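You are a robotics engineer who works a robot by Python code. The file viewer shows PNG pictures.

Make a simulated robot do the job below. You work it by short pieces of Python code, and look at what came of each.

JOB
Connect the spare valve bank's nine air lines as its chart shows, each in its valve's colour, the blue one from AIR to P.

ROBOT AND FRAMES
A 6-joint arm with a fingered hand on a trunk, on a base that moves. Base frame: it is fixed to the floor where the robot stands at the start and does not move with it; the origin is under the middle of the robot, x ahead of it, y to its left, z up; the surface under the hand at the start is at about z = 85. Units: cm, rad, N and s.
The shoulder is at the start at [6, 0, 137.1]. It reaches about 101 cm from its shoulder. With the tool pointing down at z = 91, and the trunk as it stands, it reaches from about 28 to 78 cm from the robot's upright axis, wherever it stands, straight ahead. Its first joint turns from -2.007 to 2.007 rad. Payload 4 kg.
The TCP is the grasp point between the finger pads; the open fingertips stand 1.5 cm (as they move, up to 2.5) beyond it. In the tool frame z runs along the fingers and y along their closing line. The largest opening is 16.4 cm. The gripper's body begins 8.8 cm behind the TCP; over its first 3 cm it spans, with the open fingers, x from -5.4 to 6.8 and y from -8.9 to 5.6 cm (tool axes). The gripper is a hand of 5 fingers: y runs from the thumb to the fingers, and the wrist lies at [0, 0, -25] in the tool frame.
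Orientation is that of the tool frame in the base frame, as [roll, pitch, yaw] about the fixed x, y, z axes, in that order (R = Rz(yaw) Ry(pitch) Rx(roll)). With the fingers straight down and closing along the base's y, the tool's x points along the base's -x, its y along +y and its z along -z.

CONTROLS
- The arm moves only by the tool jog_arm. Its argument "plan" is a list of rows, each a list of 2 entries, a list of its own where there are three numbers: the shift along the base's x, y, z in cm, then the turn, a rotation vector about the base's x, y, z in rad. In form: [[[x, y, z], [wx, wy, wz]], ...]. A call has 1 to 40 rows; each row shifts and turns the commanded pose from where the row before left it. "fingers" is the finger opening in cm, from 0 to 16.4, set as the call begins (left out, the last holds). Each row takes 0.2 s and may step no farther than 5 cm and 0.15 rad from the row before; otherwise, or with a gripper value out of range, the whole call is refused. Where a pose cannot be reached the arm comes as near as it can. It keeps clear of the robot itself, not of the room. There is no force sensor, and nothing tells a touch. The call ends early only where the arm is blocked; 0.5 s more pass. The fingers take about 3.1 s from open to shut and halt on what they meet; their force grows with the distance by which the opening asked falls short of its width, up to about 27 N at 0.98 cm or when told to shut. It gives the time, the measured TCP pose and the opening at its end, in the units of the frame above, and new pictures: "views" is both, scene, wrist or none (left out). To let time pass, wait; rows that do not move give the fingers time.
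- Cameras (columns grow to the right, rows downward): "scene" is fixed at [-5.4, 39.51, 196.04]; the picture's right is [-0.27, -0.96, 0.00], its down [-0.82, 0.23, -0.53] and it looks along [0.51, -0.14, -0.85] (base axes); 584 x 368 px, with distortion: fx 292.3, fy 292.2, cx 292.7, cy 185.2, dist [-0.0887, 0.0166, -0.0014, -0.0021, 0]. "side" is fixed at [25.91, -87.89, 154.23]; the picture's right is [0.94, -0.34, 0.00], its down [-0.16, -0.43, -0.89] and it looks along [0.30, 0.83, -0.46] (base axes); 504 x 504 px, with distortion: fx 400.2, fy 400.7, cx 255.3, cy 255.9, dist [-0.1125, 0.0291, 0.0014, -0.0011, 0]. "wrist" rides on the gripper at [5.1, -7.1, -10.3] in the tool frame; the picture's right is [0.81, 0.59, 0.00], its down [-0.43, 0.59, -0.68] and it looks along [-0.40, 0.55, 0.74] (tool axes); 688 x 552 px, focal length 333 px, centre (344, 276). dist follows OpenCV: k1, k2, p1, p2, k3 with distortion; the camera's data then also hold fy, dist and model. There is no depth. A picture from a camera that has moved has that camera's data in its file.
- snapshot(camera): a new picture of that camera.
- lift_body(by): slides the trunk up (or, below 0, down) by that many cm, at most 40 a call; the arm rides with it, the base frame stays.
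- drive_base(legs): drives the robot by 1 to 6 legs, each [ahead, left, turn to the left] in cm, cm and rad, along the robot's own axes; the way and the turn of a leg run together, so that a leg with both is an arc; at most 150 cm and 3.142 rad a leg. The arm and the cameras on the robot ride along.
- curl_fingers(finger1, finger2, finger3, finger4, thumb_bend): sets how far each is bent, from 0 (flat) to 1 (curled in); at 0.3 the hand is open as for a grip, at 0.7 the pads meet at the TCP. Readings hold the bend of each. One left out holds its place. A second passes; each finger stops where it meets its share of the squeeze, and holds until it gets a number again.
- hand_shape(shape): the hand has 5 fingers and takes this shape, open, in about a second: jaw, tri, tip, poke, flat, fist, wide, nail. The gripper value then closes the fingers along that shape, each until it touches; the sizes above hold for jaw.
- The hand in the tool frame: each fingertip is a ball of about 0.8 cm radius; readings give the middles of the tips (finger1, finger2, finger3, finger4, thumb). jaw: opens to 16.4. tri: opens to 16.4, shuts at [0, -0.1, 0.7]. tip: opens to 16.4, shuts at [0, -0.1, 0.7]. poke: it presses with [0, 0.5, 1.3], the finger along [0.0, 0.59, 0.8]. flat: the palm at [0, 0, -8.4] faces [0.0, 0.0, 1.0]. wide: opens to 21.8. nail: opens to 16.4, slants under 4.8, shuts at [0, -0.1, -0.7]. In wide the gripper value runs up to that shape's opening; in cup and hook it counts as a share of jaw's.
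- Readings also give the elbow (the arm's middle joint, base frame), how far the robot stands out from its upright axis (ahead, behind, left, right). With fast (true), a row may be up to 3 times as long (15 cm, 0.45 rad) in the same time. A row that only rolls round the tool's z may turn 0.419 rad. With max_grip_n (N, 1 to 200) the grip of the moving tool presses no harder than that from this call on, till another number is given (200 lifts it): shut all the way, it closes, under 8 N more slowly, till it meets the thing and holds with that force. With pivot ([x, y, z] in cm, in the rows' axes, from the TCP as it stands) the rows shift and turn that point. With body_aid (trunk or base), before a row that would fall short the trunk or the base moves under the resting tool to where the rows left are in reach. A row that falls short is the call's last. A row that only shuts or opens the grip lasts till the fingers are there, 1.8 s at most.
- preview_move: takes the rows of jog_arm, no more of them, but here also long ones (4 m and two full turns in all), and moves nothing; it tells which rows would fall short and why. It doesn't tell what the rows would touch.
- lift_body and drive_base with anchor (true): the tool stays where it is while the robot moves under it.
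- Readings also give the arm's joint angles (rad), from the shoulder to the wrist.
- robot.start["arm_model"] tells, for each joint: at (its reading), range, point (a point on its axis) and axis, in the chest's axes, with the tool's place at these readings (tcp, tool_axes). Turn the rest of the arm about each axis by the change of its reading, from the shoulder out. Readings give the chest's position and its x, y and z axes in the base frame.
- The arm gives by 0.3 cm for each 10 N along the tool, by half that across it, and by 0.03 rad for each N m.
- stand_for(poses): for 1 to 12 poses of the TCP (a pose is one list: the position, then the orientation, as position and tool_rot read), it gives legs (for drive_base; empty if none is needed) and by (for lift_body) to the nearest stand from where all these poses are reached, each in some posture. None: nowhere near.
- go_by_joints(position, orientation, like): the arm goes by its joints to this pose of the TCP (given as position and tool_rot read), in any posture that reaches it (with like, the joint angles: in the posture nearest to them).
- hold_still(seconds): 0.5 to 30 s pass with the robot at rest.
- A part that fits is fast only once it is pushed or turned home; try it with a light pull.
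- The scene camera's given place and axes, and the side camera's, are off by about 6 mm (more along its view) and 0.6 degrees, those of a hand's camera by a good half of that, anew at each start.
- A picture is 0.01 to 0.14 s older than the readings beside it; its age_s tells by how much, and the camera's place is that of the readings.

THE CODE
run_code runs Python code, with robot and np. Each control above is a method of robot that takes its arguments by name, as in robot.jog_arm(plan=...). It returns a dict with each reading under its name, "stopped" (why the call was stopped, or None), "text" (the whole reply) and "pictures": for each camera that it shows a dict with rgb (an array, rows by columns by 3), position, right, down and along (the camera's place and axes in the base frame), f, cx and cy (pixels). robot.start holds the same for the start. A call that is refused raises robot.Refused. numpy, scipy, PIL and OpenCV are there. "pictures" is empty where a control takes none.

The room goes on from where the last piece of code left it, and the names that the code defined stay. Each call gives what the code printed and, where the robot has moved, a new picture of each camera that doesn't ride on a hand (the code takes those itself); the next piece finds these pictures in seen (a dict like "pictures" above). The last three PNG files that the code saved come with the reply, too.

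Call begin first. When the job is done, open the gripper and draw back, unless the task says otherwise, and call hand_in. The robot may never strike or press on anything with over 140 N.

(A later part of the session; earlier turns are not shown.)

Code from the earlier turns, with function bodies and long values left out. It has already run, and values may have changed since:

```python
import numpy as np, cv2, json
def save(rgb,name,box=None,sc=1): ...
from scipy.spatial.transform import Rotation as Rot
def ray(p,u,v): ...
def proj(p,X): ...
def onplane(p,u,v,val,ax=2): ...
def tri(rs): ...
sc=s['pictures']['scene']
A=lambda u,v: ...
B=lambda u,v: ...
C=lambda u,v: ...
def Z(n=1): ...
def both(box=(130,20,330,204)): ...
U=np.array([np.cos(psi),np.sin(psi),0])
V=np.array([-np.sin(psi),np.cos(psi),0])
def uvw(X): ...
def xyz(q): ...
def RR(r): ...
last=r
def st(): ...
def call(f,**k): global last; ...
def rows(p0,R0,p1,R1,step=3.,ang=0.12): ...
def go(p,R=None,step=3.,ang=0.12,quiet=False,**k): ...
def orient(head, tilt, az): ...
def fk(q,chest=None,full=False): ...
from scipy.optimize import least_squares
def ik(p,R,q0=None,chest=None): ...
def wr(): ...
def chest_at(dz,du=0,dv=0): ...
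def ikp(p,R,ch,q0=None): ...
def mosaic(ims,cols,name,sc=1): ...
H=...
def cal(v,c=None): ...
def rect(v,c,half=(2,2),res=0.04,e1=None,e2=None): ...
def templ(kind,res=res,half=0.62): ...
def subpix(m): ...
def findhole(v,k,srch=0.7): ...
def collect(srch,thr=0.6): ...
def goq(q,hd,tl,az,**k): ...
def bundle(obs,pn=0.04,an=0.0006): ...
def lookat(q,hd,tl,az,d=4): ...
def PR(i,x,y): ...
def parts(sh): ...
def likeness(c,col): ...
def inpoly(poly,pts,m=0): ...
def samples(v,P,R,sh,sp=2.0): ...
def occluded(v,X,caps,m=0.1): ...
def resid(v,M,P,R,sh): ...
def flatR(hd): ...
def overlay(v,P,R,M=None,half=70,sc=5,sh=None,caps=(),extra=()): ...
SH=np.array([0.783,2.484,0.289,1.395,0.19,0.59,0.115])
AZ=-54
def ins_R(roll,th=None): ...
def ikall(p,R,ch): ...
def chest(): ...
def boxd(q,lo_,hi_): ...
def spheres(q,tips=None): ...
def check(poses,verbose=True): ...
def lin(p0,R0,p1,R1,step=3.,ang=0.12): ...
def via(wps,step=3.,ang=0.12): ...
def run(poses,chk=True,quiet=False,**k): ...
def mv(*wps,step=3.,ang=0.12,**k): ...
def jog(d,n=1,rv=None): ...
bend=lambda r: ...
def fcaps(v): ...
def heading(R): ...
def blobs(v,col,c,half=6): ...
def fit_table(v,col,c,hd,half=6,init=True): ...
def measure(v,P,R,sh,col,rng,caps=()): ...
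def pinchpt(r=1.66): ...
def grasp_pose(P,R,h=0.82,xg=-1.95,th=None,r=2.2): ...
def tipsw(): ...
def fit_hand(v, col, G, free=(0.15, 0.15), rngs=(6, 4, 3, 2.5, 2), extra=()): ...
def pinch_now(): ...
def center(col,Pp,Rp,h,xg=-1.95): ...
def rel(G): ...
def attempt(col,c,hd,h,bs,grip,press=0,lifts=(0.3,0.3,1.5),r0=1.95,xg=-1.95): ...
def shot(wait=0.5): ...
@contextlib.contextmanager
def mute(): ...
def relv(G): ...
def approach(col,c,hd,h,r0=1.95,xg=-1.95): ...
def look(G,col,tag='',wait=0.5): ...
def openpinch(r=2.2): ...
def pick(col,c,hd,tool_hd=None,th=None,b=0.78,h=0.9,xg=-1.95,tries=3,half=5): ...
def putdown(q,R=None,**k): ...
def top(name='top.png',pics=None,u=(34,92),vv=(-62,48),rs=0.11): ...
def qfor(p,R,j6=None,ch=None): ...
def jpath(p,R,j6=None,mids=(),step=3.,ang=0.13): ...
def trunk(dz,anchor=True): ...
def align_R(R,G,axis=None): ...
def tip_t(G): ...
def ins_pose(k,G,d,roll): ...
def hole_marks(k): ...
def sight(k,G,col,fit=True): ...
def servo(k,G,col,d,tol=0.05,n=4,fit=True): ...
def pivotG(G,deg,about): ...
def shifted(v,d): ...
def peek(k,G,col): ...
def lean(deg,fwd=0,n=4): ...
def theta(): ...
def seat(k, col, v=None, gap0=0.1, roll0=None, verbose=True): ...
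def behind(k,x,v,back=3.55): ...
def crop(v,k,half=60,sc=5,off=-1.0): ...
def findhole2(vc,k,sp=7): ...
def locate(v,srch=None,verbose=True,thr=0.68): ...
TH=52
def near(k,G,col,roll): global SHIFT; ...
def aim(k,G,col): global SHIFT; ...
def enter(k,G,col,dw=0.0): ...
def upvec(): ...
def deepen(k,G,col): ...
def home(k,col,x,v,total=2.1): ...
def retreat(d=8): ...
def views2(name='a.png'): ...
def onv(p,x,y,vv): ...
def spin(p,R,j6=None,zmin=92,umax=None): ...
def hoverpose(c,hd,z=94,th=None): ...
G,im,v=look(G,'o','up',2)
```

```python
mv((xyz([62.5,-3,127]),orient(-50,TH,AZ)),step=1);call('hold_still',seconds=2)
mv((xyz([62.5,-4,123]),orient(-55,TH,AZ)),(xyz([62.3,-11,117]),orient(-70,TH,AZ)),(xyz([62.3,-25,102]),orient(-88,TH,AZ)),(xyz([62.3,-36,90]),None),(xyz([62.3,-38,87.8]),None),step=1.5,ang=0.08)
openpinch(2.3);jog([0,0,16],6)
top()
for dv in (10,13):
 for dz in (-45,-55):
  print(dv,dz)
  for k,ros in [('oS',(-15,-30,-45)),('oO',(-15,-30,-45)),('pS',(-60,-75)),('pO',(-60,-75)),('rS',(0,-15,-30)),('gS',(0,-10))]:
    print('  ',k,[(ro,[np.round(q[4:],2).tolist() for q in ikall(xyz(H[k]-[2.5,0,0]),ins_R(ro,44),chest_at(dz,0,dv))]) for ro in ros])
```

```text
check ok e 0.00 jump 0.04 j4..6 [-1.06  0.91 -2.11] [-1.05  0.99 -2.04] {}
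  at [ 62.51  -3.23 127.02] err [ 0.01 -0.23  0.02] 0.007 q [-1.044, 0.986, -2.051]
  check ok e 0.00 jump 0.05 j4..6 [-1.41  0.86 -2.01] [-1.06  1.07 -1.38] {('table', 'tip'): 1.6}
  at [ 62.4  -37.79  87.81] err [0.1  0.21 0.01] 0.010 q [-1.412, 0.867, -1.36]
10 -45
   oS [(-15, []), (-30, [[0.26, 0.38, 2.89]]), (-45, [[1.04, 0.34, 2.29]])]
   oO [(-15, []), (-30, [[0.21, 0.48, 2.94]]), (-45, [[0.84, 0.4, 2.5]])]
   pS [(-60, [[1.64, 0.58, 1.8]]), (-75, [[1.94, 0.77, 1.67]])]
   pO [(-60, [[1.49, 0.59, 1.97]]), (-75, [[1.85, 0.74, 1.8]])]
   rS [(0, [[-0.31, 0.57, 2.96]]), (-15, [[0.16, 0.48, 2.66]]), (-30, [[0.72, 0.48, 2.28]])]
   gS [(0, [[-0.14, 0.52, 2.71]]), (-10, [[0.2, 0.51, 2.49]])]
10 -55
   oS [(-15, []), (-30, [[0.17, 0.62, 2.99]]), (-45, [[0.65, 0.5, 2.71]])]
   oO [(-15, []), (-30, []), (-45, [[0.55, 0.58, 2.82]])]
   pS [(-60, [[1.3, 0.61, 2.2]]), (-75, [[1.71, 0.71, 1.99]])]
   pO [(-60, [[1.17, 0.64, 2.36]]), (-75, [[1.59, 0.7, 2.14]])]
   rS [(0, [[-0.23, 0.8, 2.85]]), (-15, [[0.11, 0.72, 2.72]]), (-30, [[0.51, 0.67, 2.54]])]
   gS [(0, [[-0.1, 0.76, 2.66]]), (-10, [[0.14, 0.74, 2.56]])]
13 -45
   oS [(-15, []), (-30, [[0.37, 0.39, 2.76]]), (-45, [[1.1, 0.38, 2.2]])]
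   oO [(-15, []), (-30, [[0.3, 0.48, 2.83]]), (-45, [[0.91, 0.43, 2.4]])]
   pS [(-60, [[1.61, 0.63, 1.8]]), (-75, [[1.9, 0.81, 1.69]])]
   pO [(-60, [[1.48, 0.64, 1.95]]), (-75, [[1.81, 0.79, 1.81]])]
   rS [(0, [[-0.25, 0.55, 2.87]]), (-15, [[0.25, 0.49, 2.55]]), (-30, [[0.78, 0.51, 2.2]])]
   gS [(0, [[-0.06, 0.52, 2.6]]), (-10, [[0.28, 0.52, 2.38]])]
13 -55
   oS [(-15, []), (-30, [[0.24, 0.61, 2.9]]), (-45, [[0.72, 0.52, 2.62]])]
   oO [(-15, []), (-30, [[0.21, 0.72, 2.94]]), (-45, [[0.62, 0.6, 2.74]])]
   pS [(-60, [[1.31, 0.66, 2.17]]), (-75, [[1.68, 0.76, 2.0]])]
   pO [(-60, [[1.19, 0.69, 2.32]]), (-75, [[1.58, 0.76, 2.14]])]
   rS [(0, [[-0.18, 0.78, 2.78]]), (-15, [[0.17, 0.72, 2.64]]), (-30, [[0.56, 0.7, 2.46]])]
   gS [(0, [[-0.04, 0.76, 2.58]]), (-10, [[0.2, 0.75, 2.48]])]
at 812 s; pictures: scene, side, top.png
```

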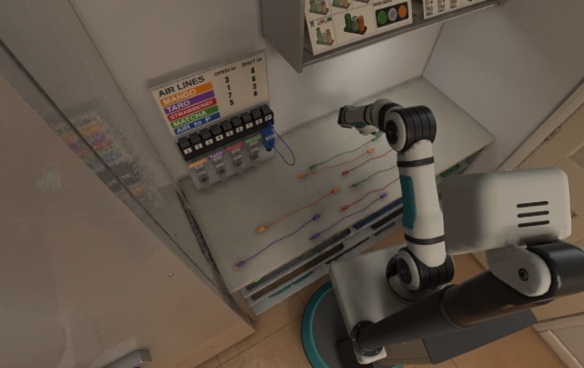

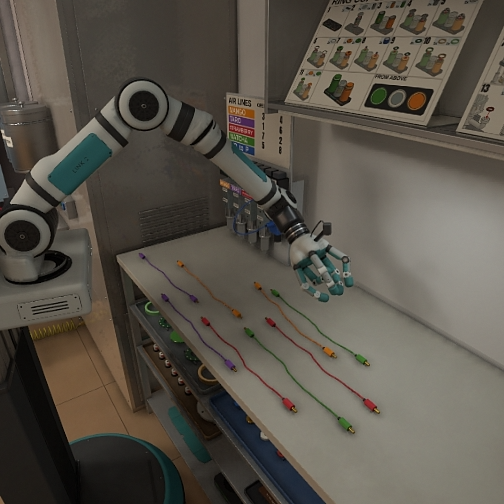

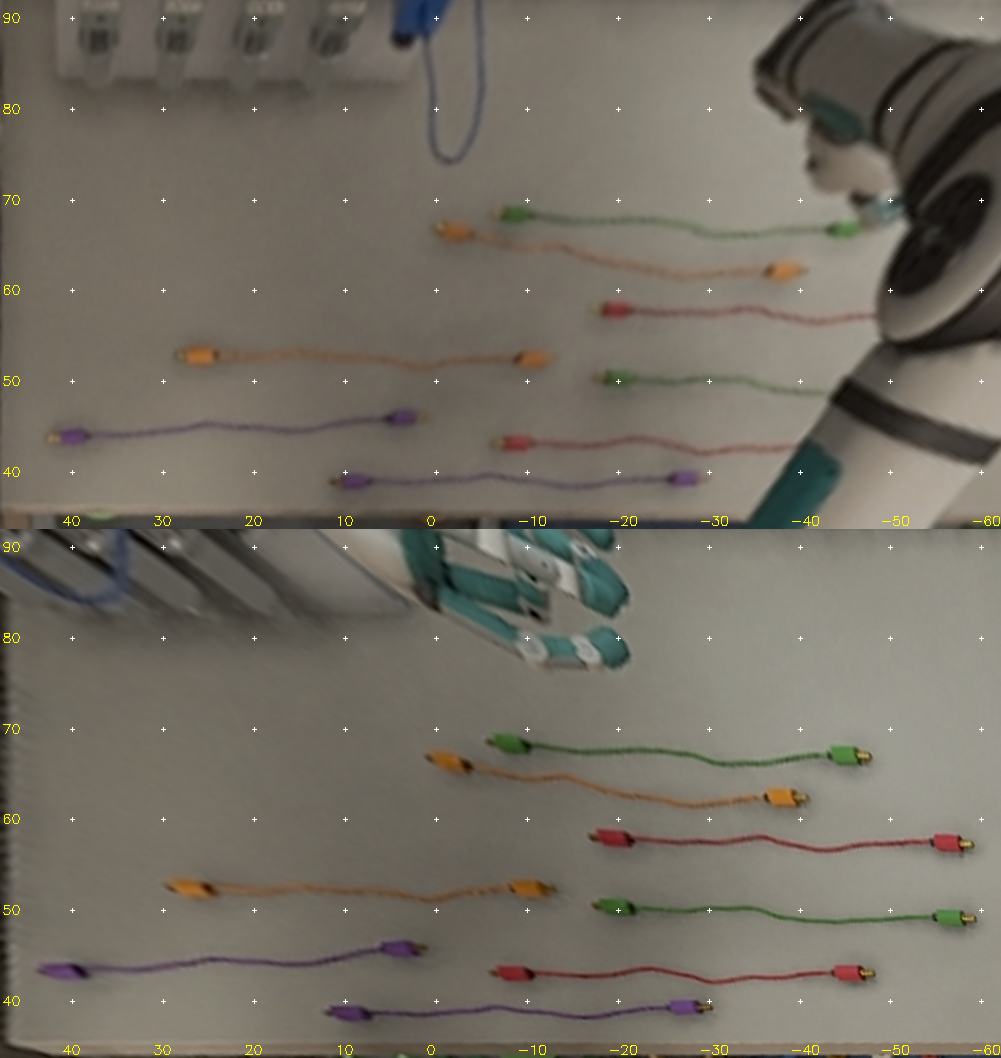

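```python
for px in [(255,335),(215,345),(180,357),(230,295)]: print(px,uvw(onplane(sc,*px,0)),uvw(onplane(sc,*px,85)))
mv((xyz([54,-15,112]),orient(-50,40,AZ)))
d=xyz([0,10,0]);hdg=last['robot x, y, heading'][2]
r=call('drive_base',legs=[[float(d[0]),float(d[1]),0]]);print(r['text'])
print({k:v_ for k,v_ in r['pictures']['scene'].items() if k!='rgb'})
spin(xyz([54,22,112]),orient(10,40,126),0.2)
SHIFT=np.zeros(3);v=locate(shot());save(v['rgb'],'a.png')
```

```text
(255, 335) [29.3  51.87  0.  ] [18.89 46.52 85.  ]
(215, 345) [36.41 75.44  0.  ] [22.91 59.87 85.  ]
(180, 357) [40.67 96.52  0.  ] [25.33 71.81 85.  ]
(230, 295) [58.86 54.84  0.  ] [35.63 48.2  85.  ]
  check ok e 0.00 jump 0.11 j4..6 [-1.29  0.57 -2.02] [-1.11  0.87 -1.62] {}
  at [ 54.31 -15.14 112.09] err [ 0.31 -0.14  0.09] 0.008 q [-1.087, 0.565, -2.054]
t: 816.7
position: [53.66, 9.32, 112.16]
tool_rot: [-2.548, -0.388, -1.666]
gripper_width: 3.31
shape: fingers
bend: [0.54, 0.63, 1.0, 0.63, 0.54]
fingertips: [[3.91, -1.15, 0.75], [1.41, 1.83, 0.6], [1.36, -1.7, -4.62], [-2.16, -0.66, 0.73], [-0.03, -3.99, 0.69]]
joint angles: [-0.232, 0.075, 0.0, 2.276, -1.101, 0.562, -2.039]
elbow: [9.77, 10.94, 156.93]
trunk travel left (down, up): [-74.8, 24.2]
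robot x, y, heading: [-2.35, 9.5, 0.003]
stands out: [61.2, 33.3, 30.8, 30.8]
chest position: [-2.56, 9.6, 122.07]
chest axes: [[1.0, 0.0001, -0.0008], [-0.0001, 1.0, -0.001], [0.0008, 0.001, 1.0]]
{'position': array([ -5.4 ,  39.51, 196.04]), 'right': array([-0.27, -0.96,  0.  ]), 'down': array([-0.82,  0.23, -0.53]), 'along': array([ 0.51, -0.14, -0.85]), 'f': 292.3, 'cx': 292.7, 'cy': 185.2, 'fy': 292.2, 'dist': array([-0.09,  0.02, -0.  , -0.  ,  0.  ]), 'model': 'radial', 'age_s': 0.088}
  check ok e 0.00 jump 0.14 j4..6 [-1.08  0.12 -1.92] [-0.88  0.54  0.37] {}
  at [ 53.99  22.1  111.86] err [-0.01  0.1  -0.14] 0.006 q [-0.923, 0.124, 0.405]
    holes rO:0.95 pO:0.94 pS:0.93 oO:0.92 res 0.08 shift [ 0.02 -0.08  0.05]
at 821 s; pictures: scene, side, a.png
```

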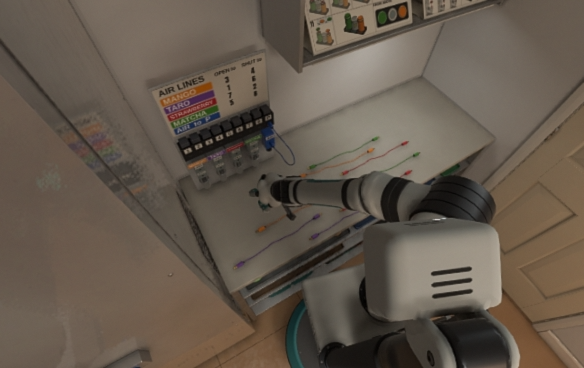

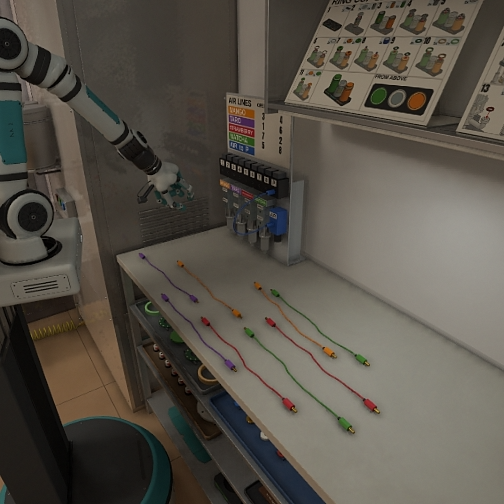

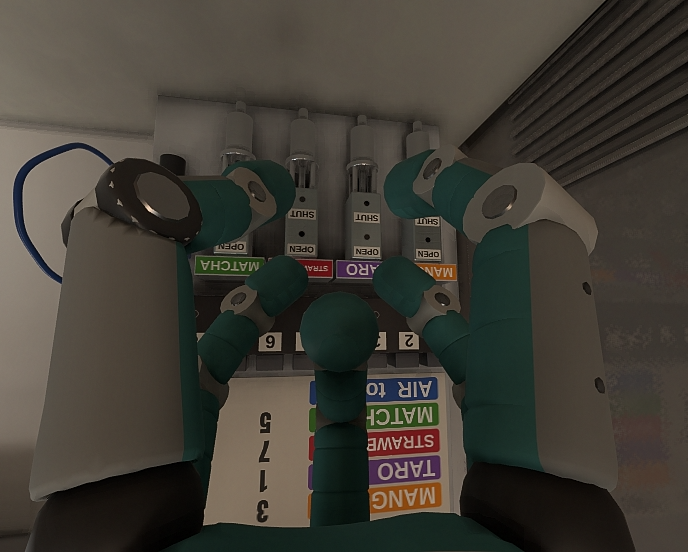

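```python
mv((xyz([54,22,108]),orient(30,25,126)))
trunk(-30)
spin(*hoverpose([52.8,26],90,102),0.0)
mv(hoverpose([52.8,26],90))
G=pick('o',[52.8,26],90)
mv((xyz([55,34,92]),None),(xyz([56.5,40,97]),None),(xyz([57,40.5,112]),orient(80,TH,AZ)),step=1.3);G,im,v=look(G,'o','dragged')
top()
```

```text
CHECK BAD e 0.00 jump 0.84 j4..6 [-0.18  0.14 -1.24] [ 0.35  0.39 -0.44] {}
Traceback (most recent call last):
  File "code64", line 1, in <module>
    mv((xyz([54,22,108]),orient(30,25,126)))
    ~~^^^^^^^^^^^^^^^^^^^^^^^^^^^^^^^^^^^^^^
  File "code17", line 46, in mv
    def mv(*wps,step=3.,ang=0.12,**k): return run(via(wps,step,ang),**k)
                                              ~~~^^^^^^^^^^^^^^^^^^^^^^^
  File "code17", line 36, in run
    if not ok or any(d<(0 if kk[1]!='tip' else -0.4) for kk,d in near.items()): raise RuntimeError('path refused by my check '+str(near))
                                                                                ^^^^^^^^^^^^^^^^^^^^^^^^^^^^^^^^^^^^^^^^^^^^^^^^^^^^^^^^^
RuntimeError: path refused by my check {}
at 821 s; pictures: none, as the robot has not moved
```

```python
trunk(-30);print(last['joint angles'])
spin(*hoverpose([52.8,26],90,102),0.0)
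mv(hoverpose([52.8,26],90))
G=pick('o',[52.8,26],90)
mv((xyz([55,34,92]),None),(xyz([56.5,40,97]),None),(xyz([57,40.5,112]),orient(80,TH,AZ)),step=1.3);G,im,v=look(G,'o','dragged')
top()
```

```text
[-0.593, -0.251, 0.0, 2.201, -0.202, 0.508, -0.339]
  check ok e 0.00 jump 0.07 j4..6 [-0.15  0.57 -0.27] [0.98 1.24 0.31] {}
  at [ 52.89  22.61 101.92] err [ 0.09 -0.19 -0.08] 0.005 q [0.974, 1.244, 0.319]
  check ok e 0.00 jump 0.05 j4..6 [1.   1.13 0.16] [1.06 1.2  0.27] {}
  at [52.68 24.3  94.11] err [-0.12 -0.1   0.11] 0.003 q [1.056, 1.127, 0.166]
  plug [52.43 26.88 90.3  85.73] n 70 med 0.17
    open [-2.06  1.78 -0.    0.03]
    closed along,side,above,pitch [-1.98  1.02  0.27  0.55] plug z 86.14 tip h [1.38 1.37] 0.7 0.7
    lifted along,side,above,pitch [-2.03  1.02  0.74  5.38] plug z 87.73 tip h [3.22 3.21] 0.7 0.7
  check ok e 0.00 jump 0.04 j4..6 [1.04 0.98 0.07] [1.17 1.07 0.82] {}
  at [ 56.97  40.49 111.78] err [-0.03 -0.01 -0.22] 0.005 q [1.051, 0.974, 0.812]
    dragged along,side,above,pitch [-2.01  1.02  0.38  4.78] plug z 111.26 tip h [26.38 26.35] 0.7 0.7
at 847 s; pictures: scene, side, pick0.png, top.png
```

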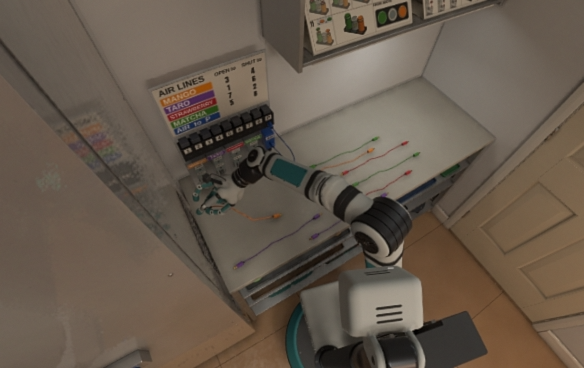

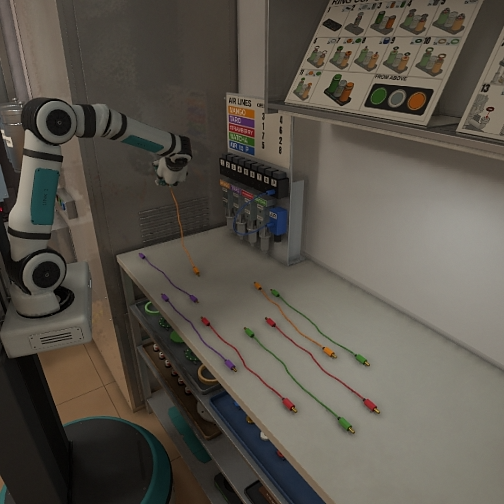

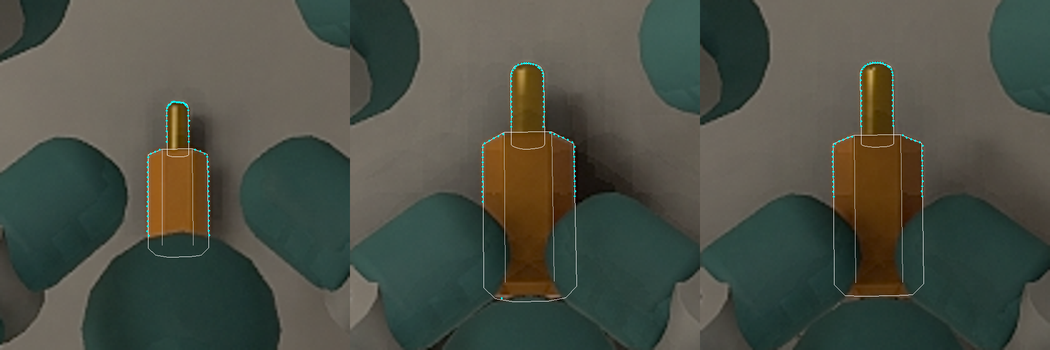

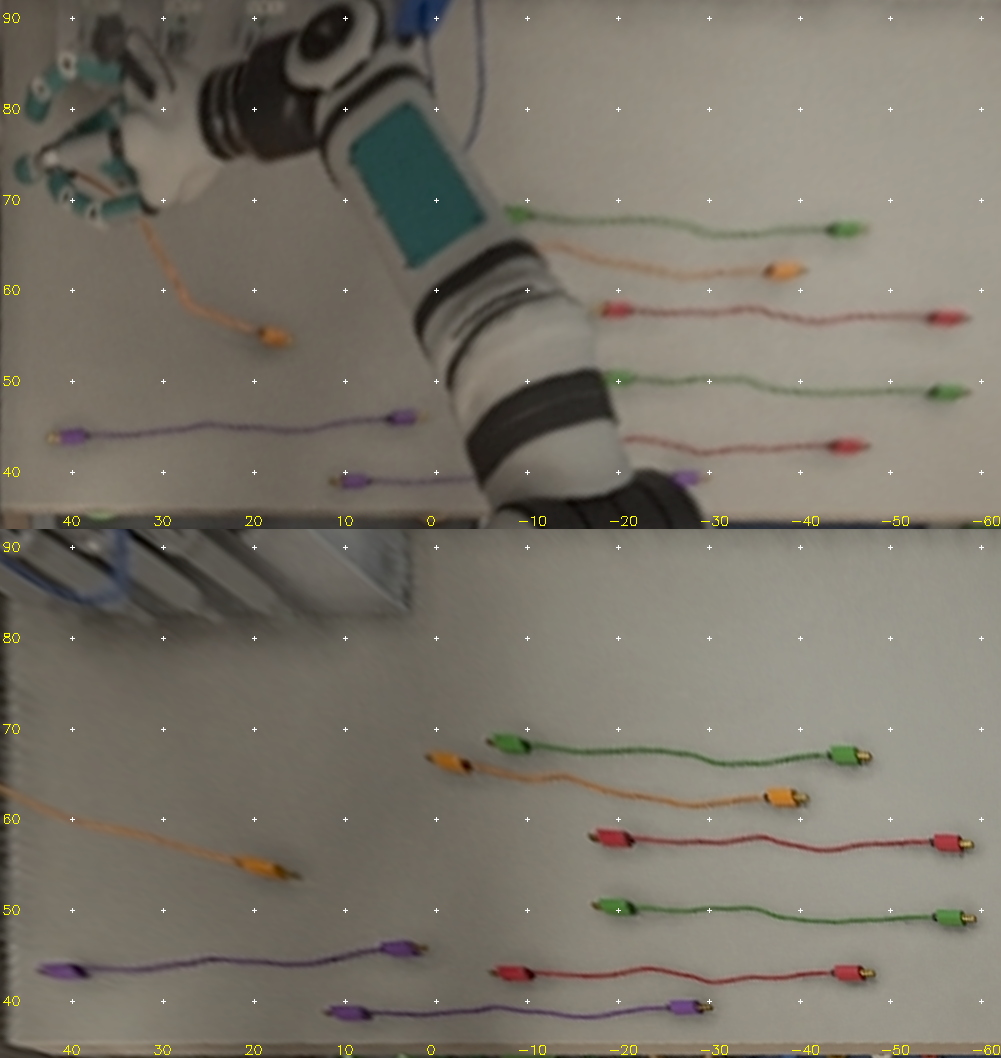

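```python
mv((xyz([62,38,103]),orient(50,TH,AZ)),step=1.5,ang=0.08)
trunk(-46)
G,im,v=look(G,'o','turned')
G=near('oS',G,'o',-40)
with mute(): G_,im=fit_hand(v:=shot(),'o',G)
save(overlay(cal(v),v['P']+v['R']@G_[0],v['R']@G_[1],measure(cal(v),v['P']+v['R']@G_[0],v['R']@G_[1],SH,'o',2,fcaps(v)),45,12),'c.png')
```

```text
check ok e 0.00 jump 0.09 j4..6 [1.08 0.43 0.74] [1.43 0.9  0.82] {}
  at [ 61.97  38.07 103.13] err [-0.03  0.07  0.13] 0.007 q [1.41, 0.424, 0.756]
    turned along,side,above,pitch [-1.99  1.02  0.52 11.54] plug z 102.67 tip h [17.75 17.72] 0.7 0.7
  check ok e 0.00 jump 0.10 j4..6 [0.71 0.39 1.53] [0.82 0.6  2.58] {}
  at [ 68.25  36.65 100.03] err [-0.06  0.13 -0.03] 0.005 q [0.691, 0.38, 2.599]
    holes oS:0.94 res 0.03 shift [0.01 0.06 0.05]
    tip-hole [-7.06  0.14  0.03] yaw -1.0 pitch 0.5 grip [-1.98  1.02  0.5  12.39] tip_t [ 1.18 -1.69  2.89]
  check ok e 0.00 jump 0.05 j4..6 [0.7  0.4  2.57] [0.7  0.45 2.58] {}
  at [ 72.47  36.39 100.14] err [ 0.15 -0.06  0.15] 0.005 q [0.717, 0.447, 2.553]
    holes pS:0.97 oO:0.90 oS:0.94 res 0.29 shift [-0.05  0.04  0.08]
    tip-hole [-2.98 -0.12  0.17] yaw 0.6 pitch 0.3 grip [-1.98  1.02  0.47 12.09] tip_t [ 1.17 -1.7   2.88]
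at 859 s; pictures: scene, side, a.png, b.png, c.png
```

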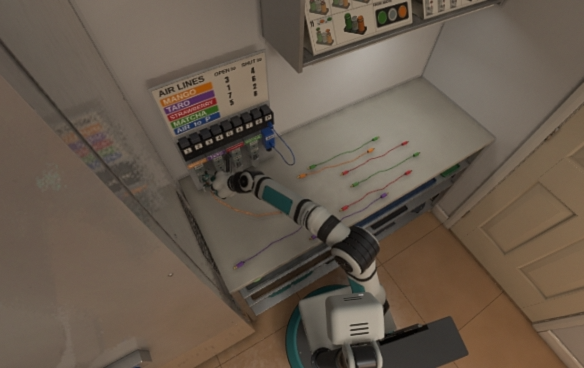

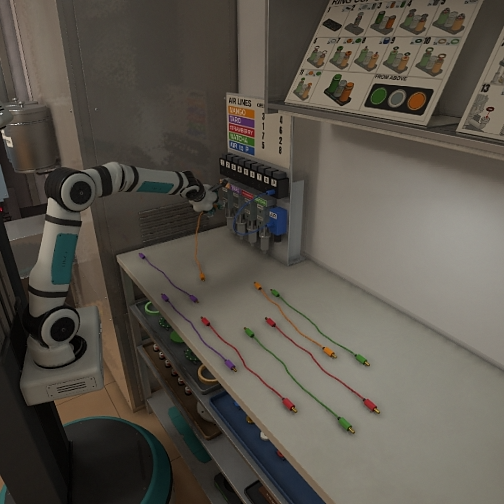

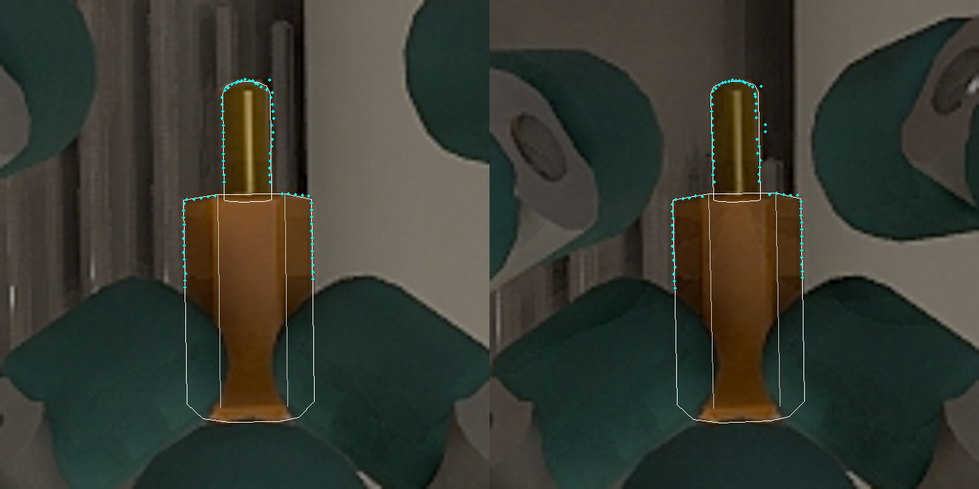

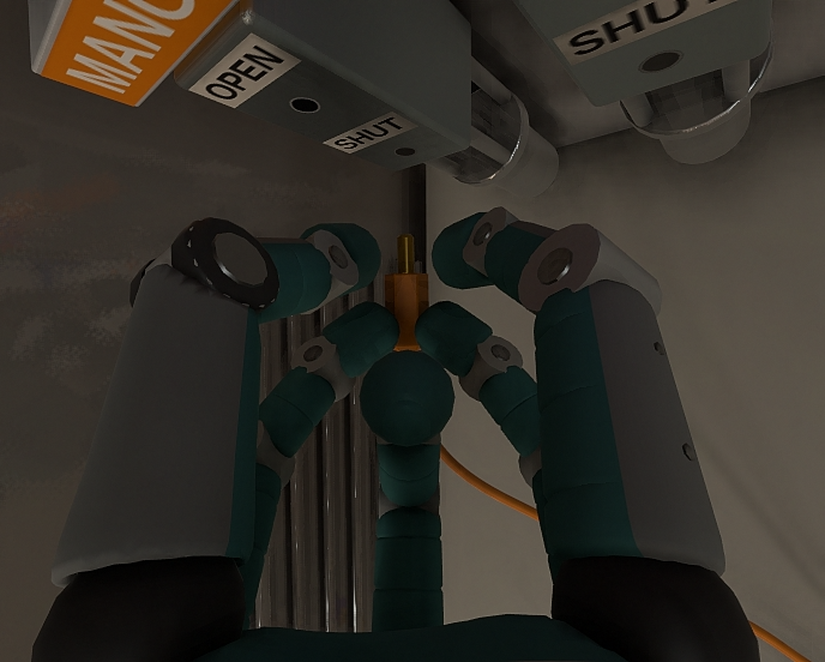

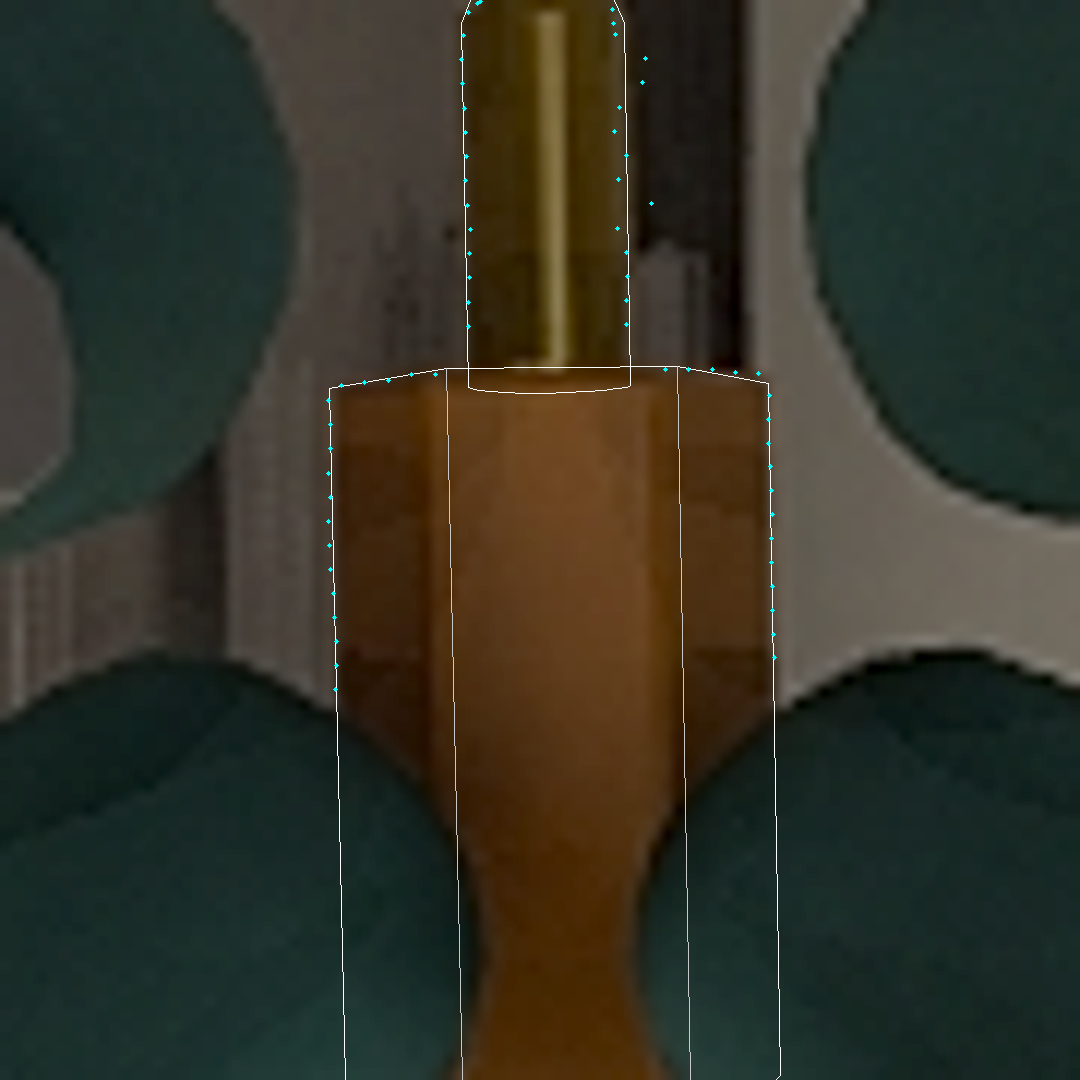

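```python
def fit_hand(v,col,G,free=(0.15,0.15),rngs=(6,4,3,2.5,2),extra=(),prior=None):
    v=cal(v);caps=fcaps(v);P0=v['P']+v['R']@G[0];R0=v['R']@G[1];x=np.zeros(6)
    def pose(x):
        R=R0@Rot.from_rotvec(x[3:]).as_matrix();return P0+R0@(x[:3]+[-1.9,0,0])+R[:,0]*1.9,R
    def toG(x):
        P,R=pose(x);return (v['R'].T@(P-v['P']),v['R'].T@R)
    for rng in rngs:
        M=measure(v,*pose(x),SH,col,rng,caps)
        o=least_squares(lambda x:np.r_[resid(v,M,*pose(x),SH)/0.25,x[:2]/0.5,x[2]/free[0],x[3]/0.3,x[4]/free[1],x[5]/0.3,[(relv(toG(x))[2]-prior)/0.1]*12 if prior else []],x,loss='soft_l1');x=o.x
    P,R=pose(x)
    return toG(x),overlay(v,P,R,M,extra=extra)
def sight(k,G,col,fit=True):
    v=locate(shot())
    Gf,_=fit_hand(v,col,G);G,im=fit_hand(v,col,G,extra=hole_marks(k),prior=0.70,free=(0.15,0.05))
    e=uvw(v['P']+v['R']@tip_t(G))-H[k];a=uvw(v['R']@G[1][:,0])
    print('    tip-hole',e,'yaw %.1f pitch %.1f'%(np.degrees(a[1]),np.degrees(a[2])),'grip',relv(G),'tip_t',tip_t(G),'| free',relv(Gf)[2:],tip_t(Gf))
    return G,e,im,v
G,e,im,v=sight('oS',G,'o')
e=enter('oS',G,'o')
```

```text
holes pS:0.97 oO:0.93 oS:0.95 res 0.22 shift [-0.05  0.04  0.08]
    tip-hole [-2.96 -0.04  0.1 ] yaw -0.4 pitch 1.5 grip [-1.99  1.02  0.67 13.66] tip_t [ 1.14 -1.66  2.98] | free [ 0.53 12.23] [ 1.15 -1.68  2.93]
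    tip-hole [-2.96 -0.04  0.1 ] holes 3 shift [-0.05  0.04  0.08]
    tip-hole [-1.33 -0.09 -0.07] holes 3 shift [-0.09  0.03 -0.08]
    tip-hole [-0.56  0.06  0.01] holes 4 shift [-0.11 -0.03  0.16]
    tip-hole [ 0.4  -0.    0.01] holes 1 shift [0.01 0.05 0.11]
    tips [0.66, 0.71, 0.38] [-1.03, -0.43, 0.33] theta 39.6
at 865 s; pictures: scene, side, a.png
```

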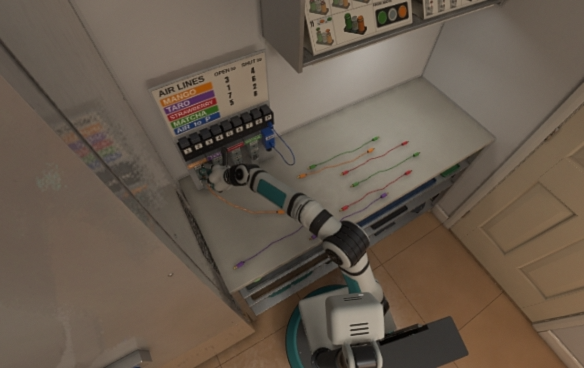

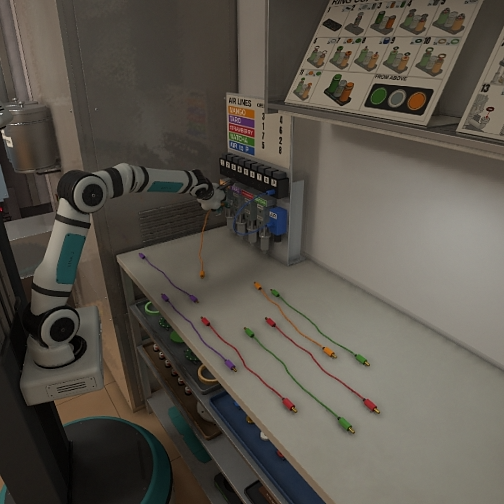

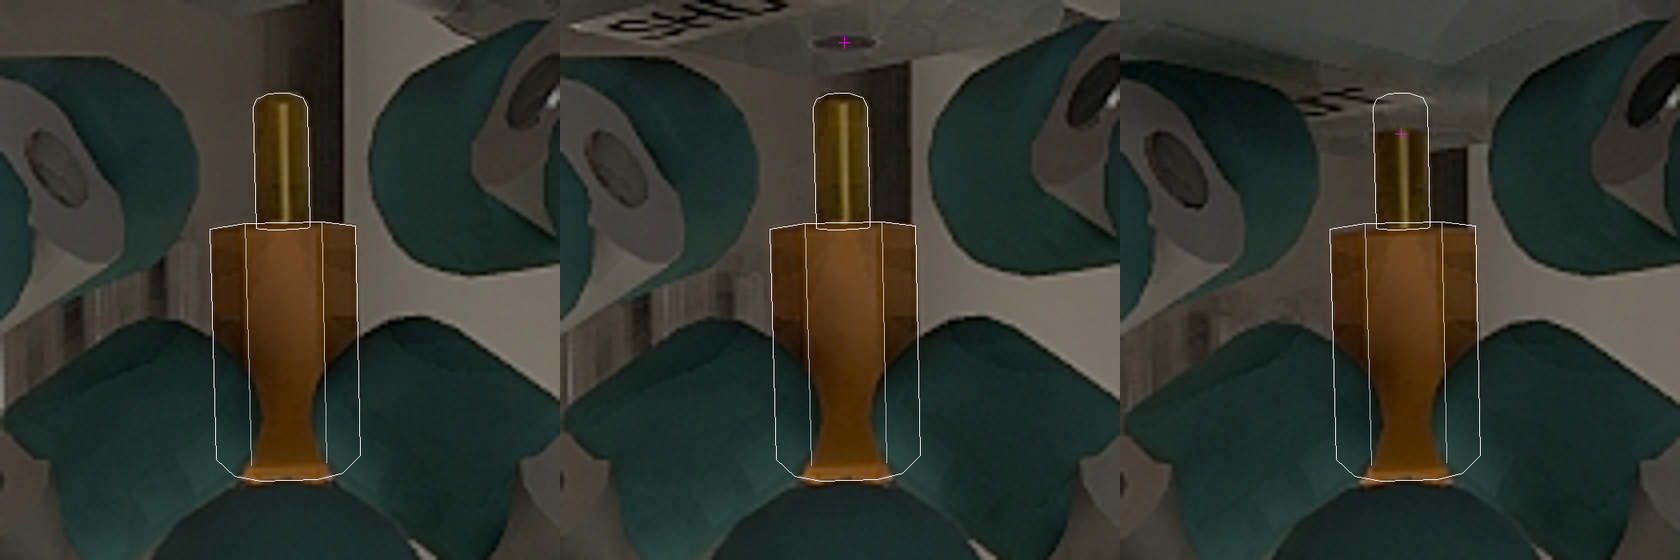

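```python
def finish(k,col):
    x,v,ims=deepen(k,G,col)
    if 0.05<x[0]<0.95 and abs(x[4:]).max()<0.2:
        x,v,ims2=home(k,col,x,v);ims+=ims2
    else: print('NOT PUSHED HOME')
    mosaic(ims,5,'c.png',0.62)
    return x
x=finish('oS','o')
```

```text
pinch [-2.52 -0.35  0.11] theta 47.6
    holes pO:0.95 pS:0.96 oO:0.88 res 0.32 shift [-0.06  0.    0.19]
    seat gap 0.69 off [-0.06  0.05] roll,pitch,yaw [45.13 -2.36 -0.6 ] n 68
    to behind [-0.32  0.35 -0.36]
    clamp [-4.11 -0.28  0.3 ]
    cmd 0.9 pinch [-3.93 -0.21  0.11] tcp [ 0.37  0.   -0.07]
    cmd 1.4 pinch [-3.54 -0.24  0.28] tcp [ 0.76 -0.02  0.05]
    cmd 1.8 pinch [-3.52 -0.32  0.33] tcp [ 0.9  -0.1   0.19]
    cmd 2.1 pinch [-3.58 -0.07  0.37] tcp [0.91 0.04 0.29]
    holes pO:0.96 pS:0.95 oO:0.83 res 0.22 shift [-0.02 -0.03  0.04]
    seat gap 0.01 off [-0.03  0.03] roll,pitch,yaw [36.45 -1.52 -0.6 ] n 71
at 885 s; pictures: scene, side, c.png
```

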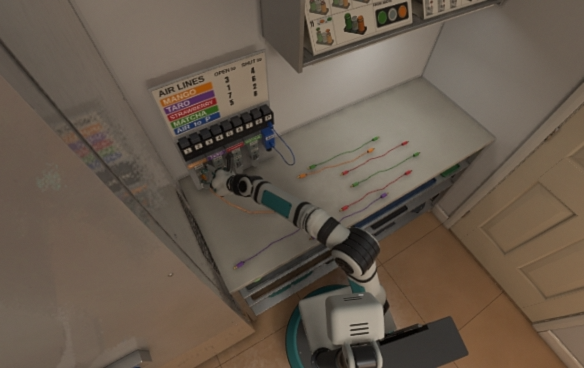

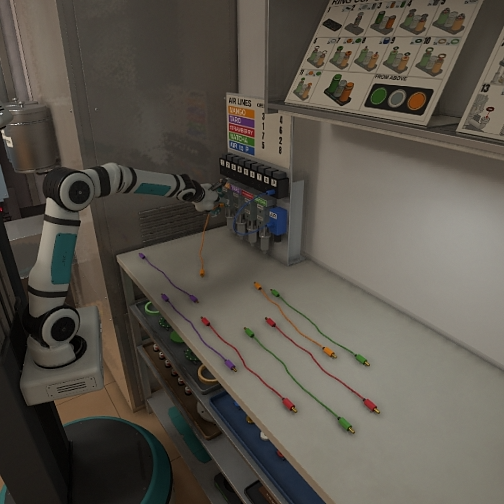

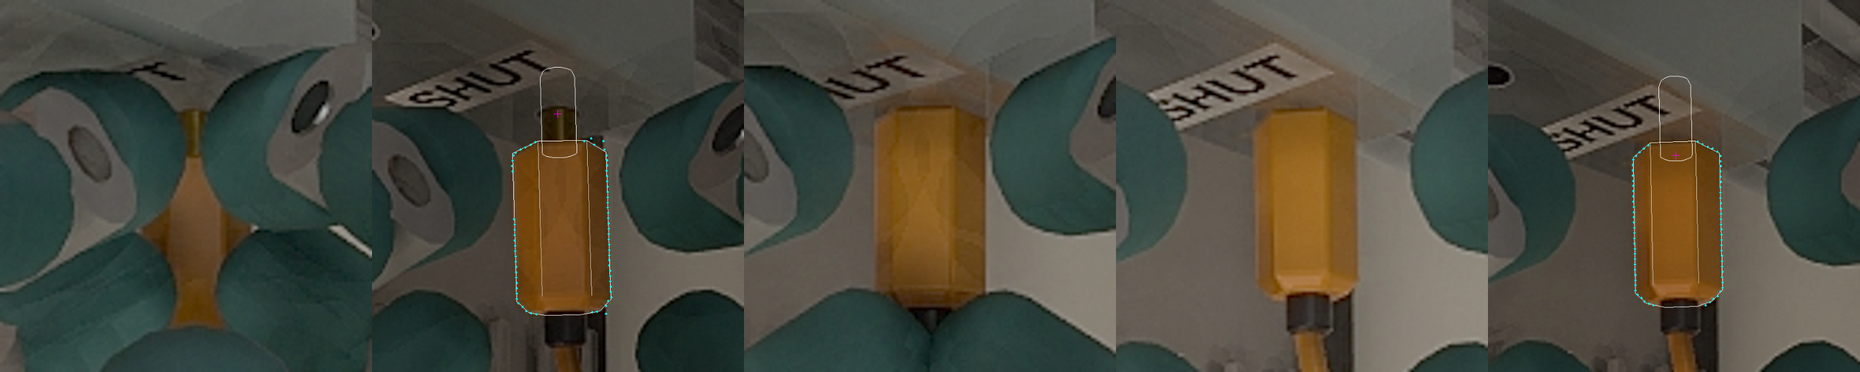

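```python
retreat(9)
trunk(-32)
mv((xyz([56,24,112]),orient(50,45,AZ)),(xyz([54,-4,106]),orient(70,TH,AZ)))
trunk(-18)
mv(hoverpose([66.5,-1.8],72,98),hoverpose([66.5,-1.8],72))
G=pick('o',[66.5,-1.8],78,tool_hd=72)
mv((xyz([60,-1,91]),orient(70,TH,AZ)),step=1.5)
trunk(-32)
mv((xyz([57.5,8,95]),orient(55,TH,AZ)),(xyz([62,22,101]),orient(50,TH,AZ)),(xyz([64,34,108]),None),(xyz([64,40,111]),None),step=1.3,ang=0.08);G,im,v=look(G,'o','dragged')
top()
```

```text
CHECK BAD e 1.51 jump 0.14 j4..6 [0.82 0.28 0.37] [1.58 1.41 1.53] {}
Traceback (most recent call last):
  File "code69", line 3, in <module>
    mv((xyz([56,24,112]),orient(50,45,AZ)),(xyz([54,-4,106]),orient(70,TH,AZ)))
    ~~^^^^^^^^^^^^^^^^^^^^^^^^^^^^^^^^^^^^^^^^^^^^^^^^^^^^^^^^^^^^^^^^^^^^^^^^^
  File "code17", line 46, in mv
    def mv(*wps,step=3.,ang=0.12,**k): return run(via(wps,step,ang),**k)
                                              ~~~^^^^^^^^^^^^^^^^^^^^^^^
  File "code17", line 36, in run
    if not ok or any(d<(0 if kk[1]!='tip' else -0.4) for kk,d in near.items()): raise RuntimeError('path refused by my check '+str(near))
                                                                                ^^^^^^^^^^^^^^^^^^^^^^^^^^^^^^^^^^^^^^^^^^^^^^^^^^^^^^^^^
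RuntimeError: path refused by my check {}
at 890 s; pictures: scene, side
```

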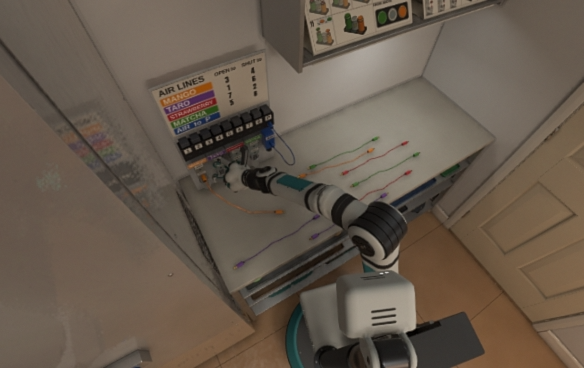

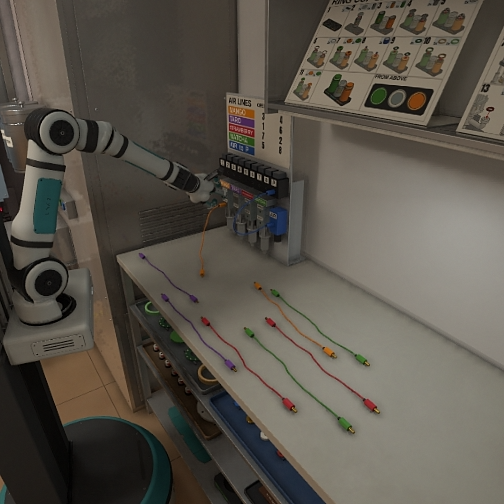

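```python
mv((xyz([56,24,112]),orient(55,TH,AZ)))
trunk(-18)
mv((xyz([54,-4,104]),orient(70,TH,AZ)))
mv(hoverpose([66.5,-1.8],72,98),hoverpose([66.5,-1.8],72))
G=pick('o',[66.5,-1.8],78,tool_hd=72)
mv((xyz([60,-1,91]),orient(70,TH,AZ)),step=1.5)
trunk(-32)
mv((xyz([57.5,8,95]),orient(55,TH,AZ)),(xyz([62,22,101]),orient(50,TH,AZ)),(xyz([64,34,108]),None),(xyz([64,40,111]),None),step=1.3,ang=0.08);G,im,v=look(G,'o','dragged')
top()
```

```text
check ok e 0.00 jump 0.07 j4..6 [1.05 0.29 0.93] [1.66 0.86 1.44] {}
  at [ 56.05  23.93 111.93] err [ 0.05 -0.07 -0.07] 0.006 q [1.049, 0.848, 0.925]
  check ok e 0.00 jump 0.08 j4..6 [0.92 0.78 0.1 ] [1.37 1.26 0.37] {}
  at [ 53.8   -4.24 104.25] err [-0.2  -0.24  0.25] 0.007 q [0.909, 1.265, 0.108]
  check ok e 0.00 jump 0.10 j4..6 [0.92 1.23 0.13] [0.96 1.27 0.22] {}
  at [66.2  -3.22 93.9 ] err [ 0.2   0.11 -0.1 ] 0.007 q [0.974, 1.222, 0.164]
  plug [66.74 -0.23 79.52 85.7 ] n 34 med 0.33
    open [-1.86  1.71 -0.    0.22]
    closed along,side,above,pitch [-1.86  1.06  0.51  0.53] plug z 85.92 tip h [1.45 1.4 ] 0.7 0.7
    lifted along,side,above,pitch [-2.02  1.06  0.71 -6.14] plug z 87.27 tip h [3.27 3.22] 0.7 0.7
  check ok e 0.00 jump 0.06 j4..6 [1.01 1.11 0.  ] [1.04 1.16 0.09] {}
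  at [59.97 -1.23 91.06] err [-0.03 -0.23  0.06] 0.004 q [1.033, 1.117, 0.014]
  check ok e 0.00 jump 0.05 j4..6 [0.94 0.51 0.22] [1.32 1.21 1.3 ] {}
  at [ 64.05  39.92 111.05] err [ 0.05 -0.08  0.05] 0.007 q [0.944, 0.52, 1.288]
    dragged along,side,above,pitch [ -2.16   1.06   0.51 -25.28] plug z 109.36 tip h [25.73 25.68] 0.7 0.7
at 925 s; pictures: scene, side, pick0.png, top.png
```

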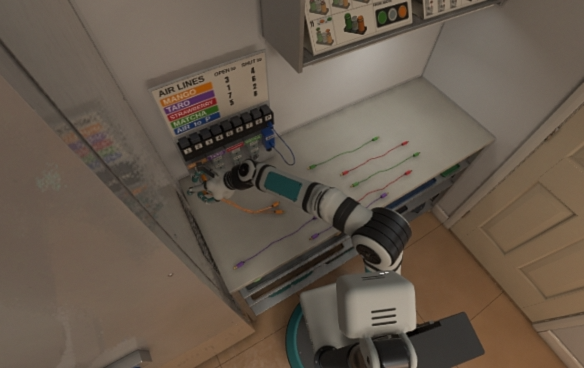

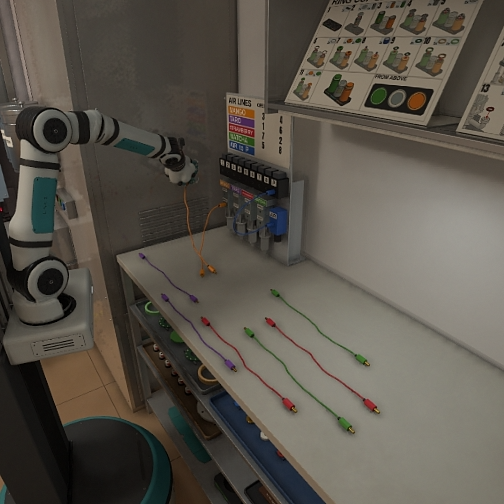

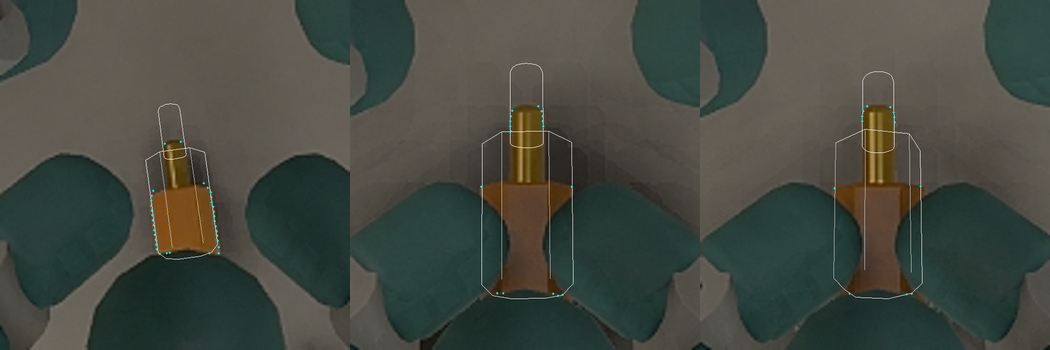

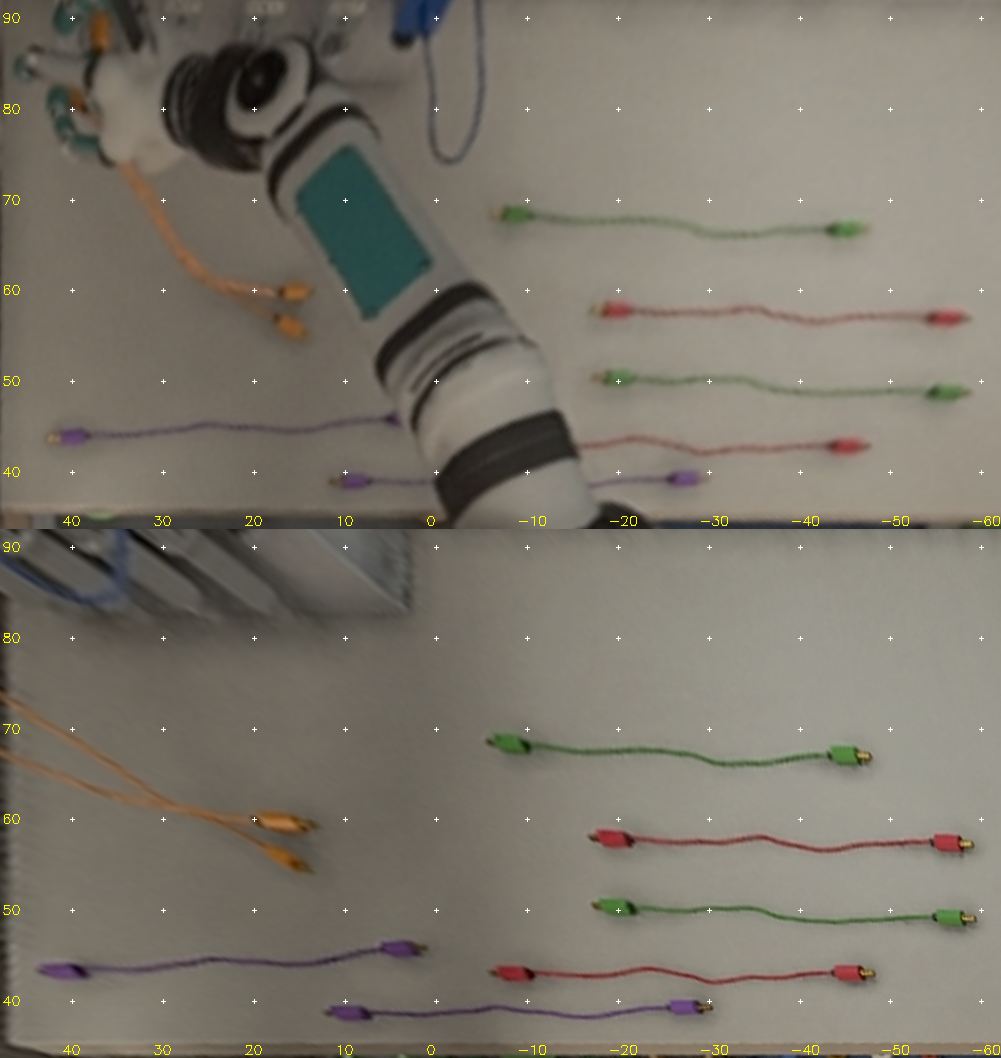

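```python
def fit_table(v,col,c,hd,half=6,init=True):
    v=cal(v);caps=fcaps(v)
    if init:
        b=blobs(v,col,c,half)[0];c=b[0];h=b[1]
        if np.cos(np.radians(h-hd))<0: h=(h+360)%360-180
        cands=[(a,hh) for a in (0,-.4,.4,-.8,.8,-1.2) for hh in ((h,hd) if abs(np.sin(np.radians(h-hd)))>0.1 else (h,))]
    else: cands=[(0,hd)]
    best=None
    for a,hh in cands:
        x=np.r_[np.array(c[:2])+(1.33+a)*np.array([np.cos(np.radians(hh)),np.sin(np.radians(hh))]),hh,85.69]
        for rng in (6,4,3,2.5,2):
            M=measure(v,xyz([x[0],x[1],x[3]]),flatR(x[2]),SH,col,rng,caps)
            o=least_squares(lambda x:np.r_[resid(v,M,xyz([x[0],x[1],x[3]]),flatR(x[2]),SH)/0.25,(x[3]-85.69)/0.02],x,loss='soft_l1');x=o.x
        good=int((abs(o.fun[:-1])<2).sum());ntip=sum(1 for m,f in zip(M,o.fun) if m[0]==1 and m[1]>=24 and m[2]>=24 and abs(f)<2)
        if best is None or good>best[0]: best=(good,x,M,o,ntip)
        if good>62 and ntip>=8: best=(good,x,M,o,ntip);break
    good,x,M,o,ntip=best
    P,R=xyz([x[0],x[1],x[3]]),flatR(x[2])
    print('  plug',x,'n',len(M),'good',good,'tip',ntip)
    im=overlay(v,P,R,M)
    if good<45 or ntip<6: save(im,'bad.png');save(v['rgb'],'bad2.png');raise RuntimeError('poor table fit')
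    return P,R,im
def hoverpose(c,hd,z=94,th=None):
    R=orient(hd,th or TH,AZ);h=np.cos(np.radians(hd))*U+np.sin(np.radians(hd))*V
    return xyz([c[0],c[1],z])-h*(2.6+(z-94)*0.2),R
mv((xyz([58,40.5,100]),orient(50,TH,AZ)),(xyz([57,41,89]),None),step=1.3)
mv((xyz([57,41,87.4]),None),step=1);openpinch(2.3);jog([0,0,3],3)
mv(hoverpose([57.3,41],50));v=shot();save(v['rgb'],'a.png');views2('b.png')
```

```text
check ok e 0.00 jump 0.09 j4..6 [ 0.99  0.36 -0.05] [2.23 0.5  1.24] {('wall', 'tip'): 2.2}
  at [56.94 40.88 89.16] err [-0.06 -0.12  0.16] 0.002 q [2.229, 0.442, -0.049]
  check ok e 0.00 jump 0.04 j4..6 [ 2.26  0.45 -0.12] [ 2.29  0.47 -0.09] {('table', 'tip'): 1.2, ('wall', 'tip'): 2.2}
  at [57.02 41.07 87.27] err [ 0.02  0.07 -0.13] 0.000 q [2.297, 0.466, -0.122]
  check ok e 0.00 jump 0.10 j4..6 [1.99 0.41 0.09] [2.09 0.41 0.18] {}
  at [55.63 38.99 93.92] err [ 0.   -0.02 -0.08] 0.004 q [1.998, 0.407, 0.175]
at 933 s; pictures: scene, side, a.png, b.png
```

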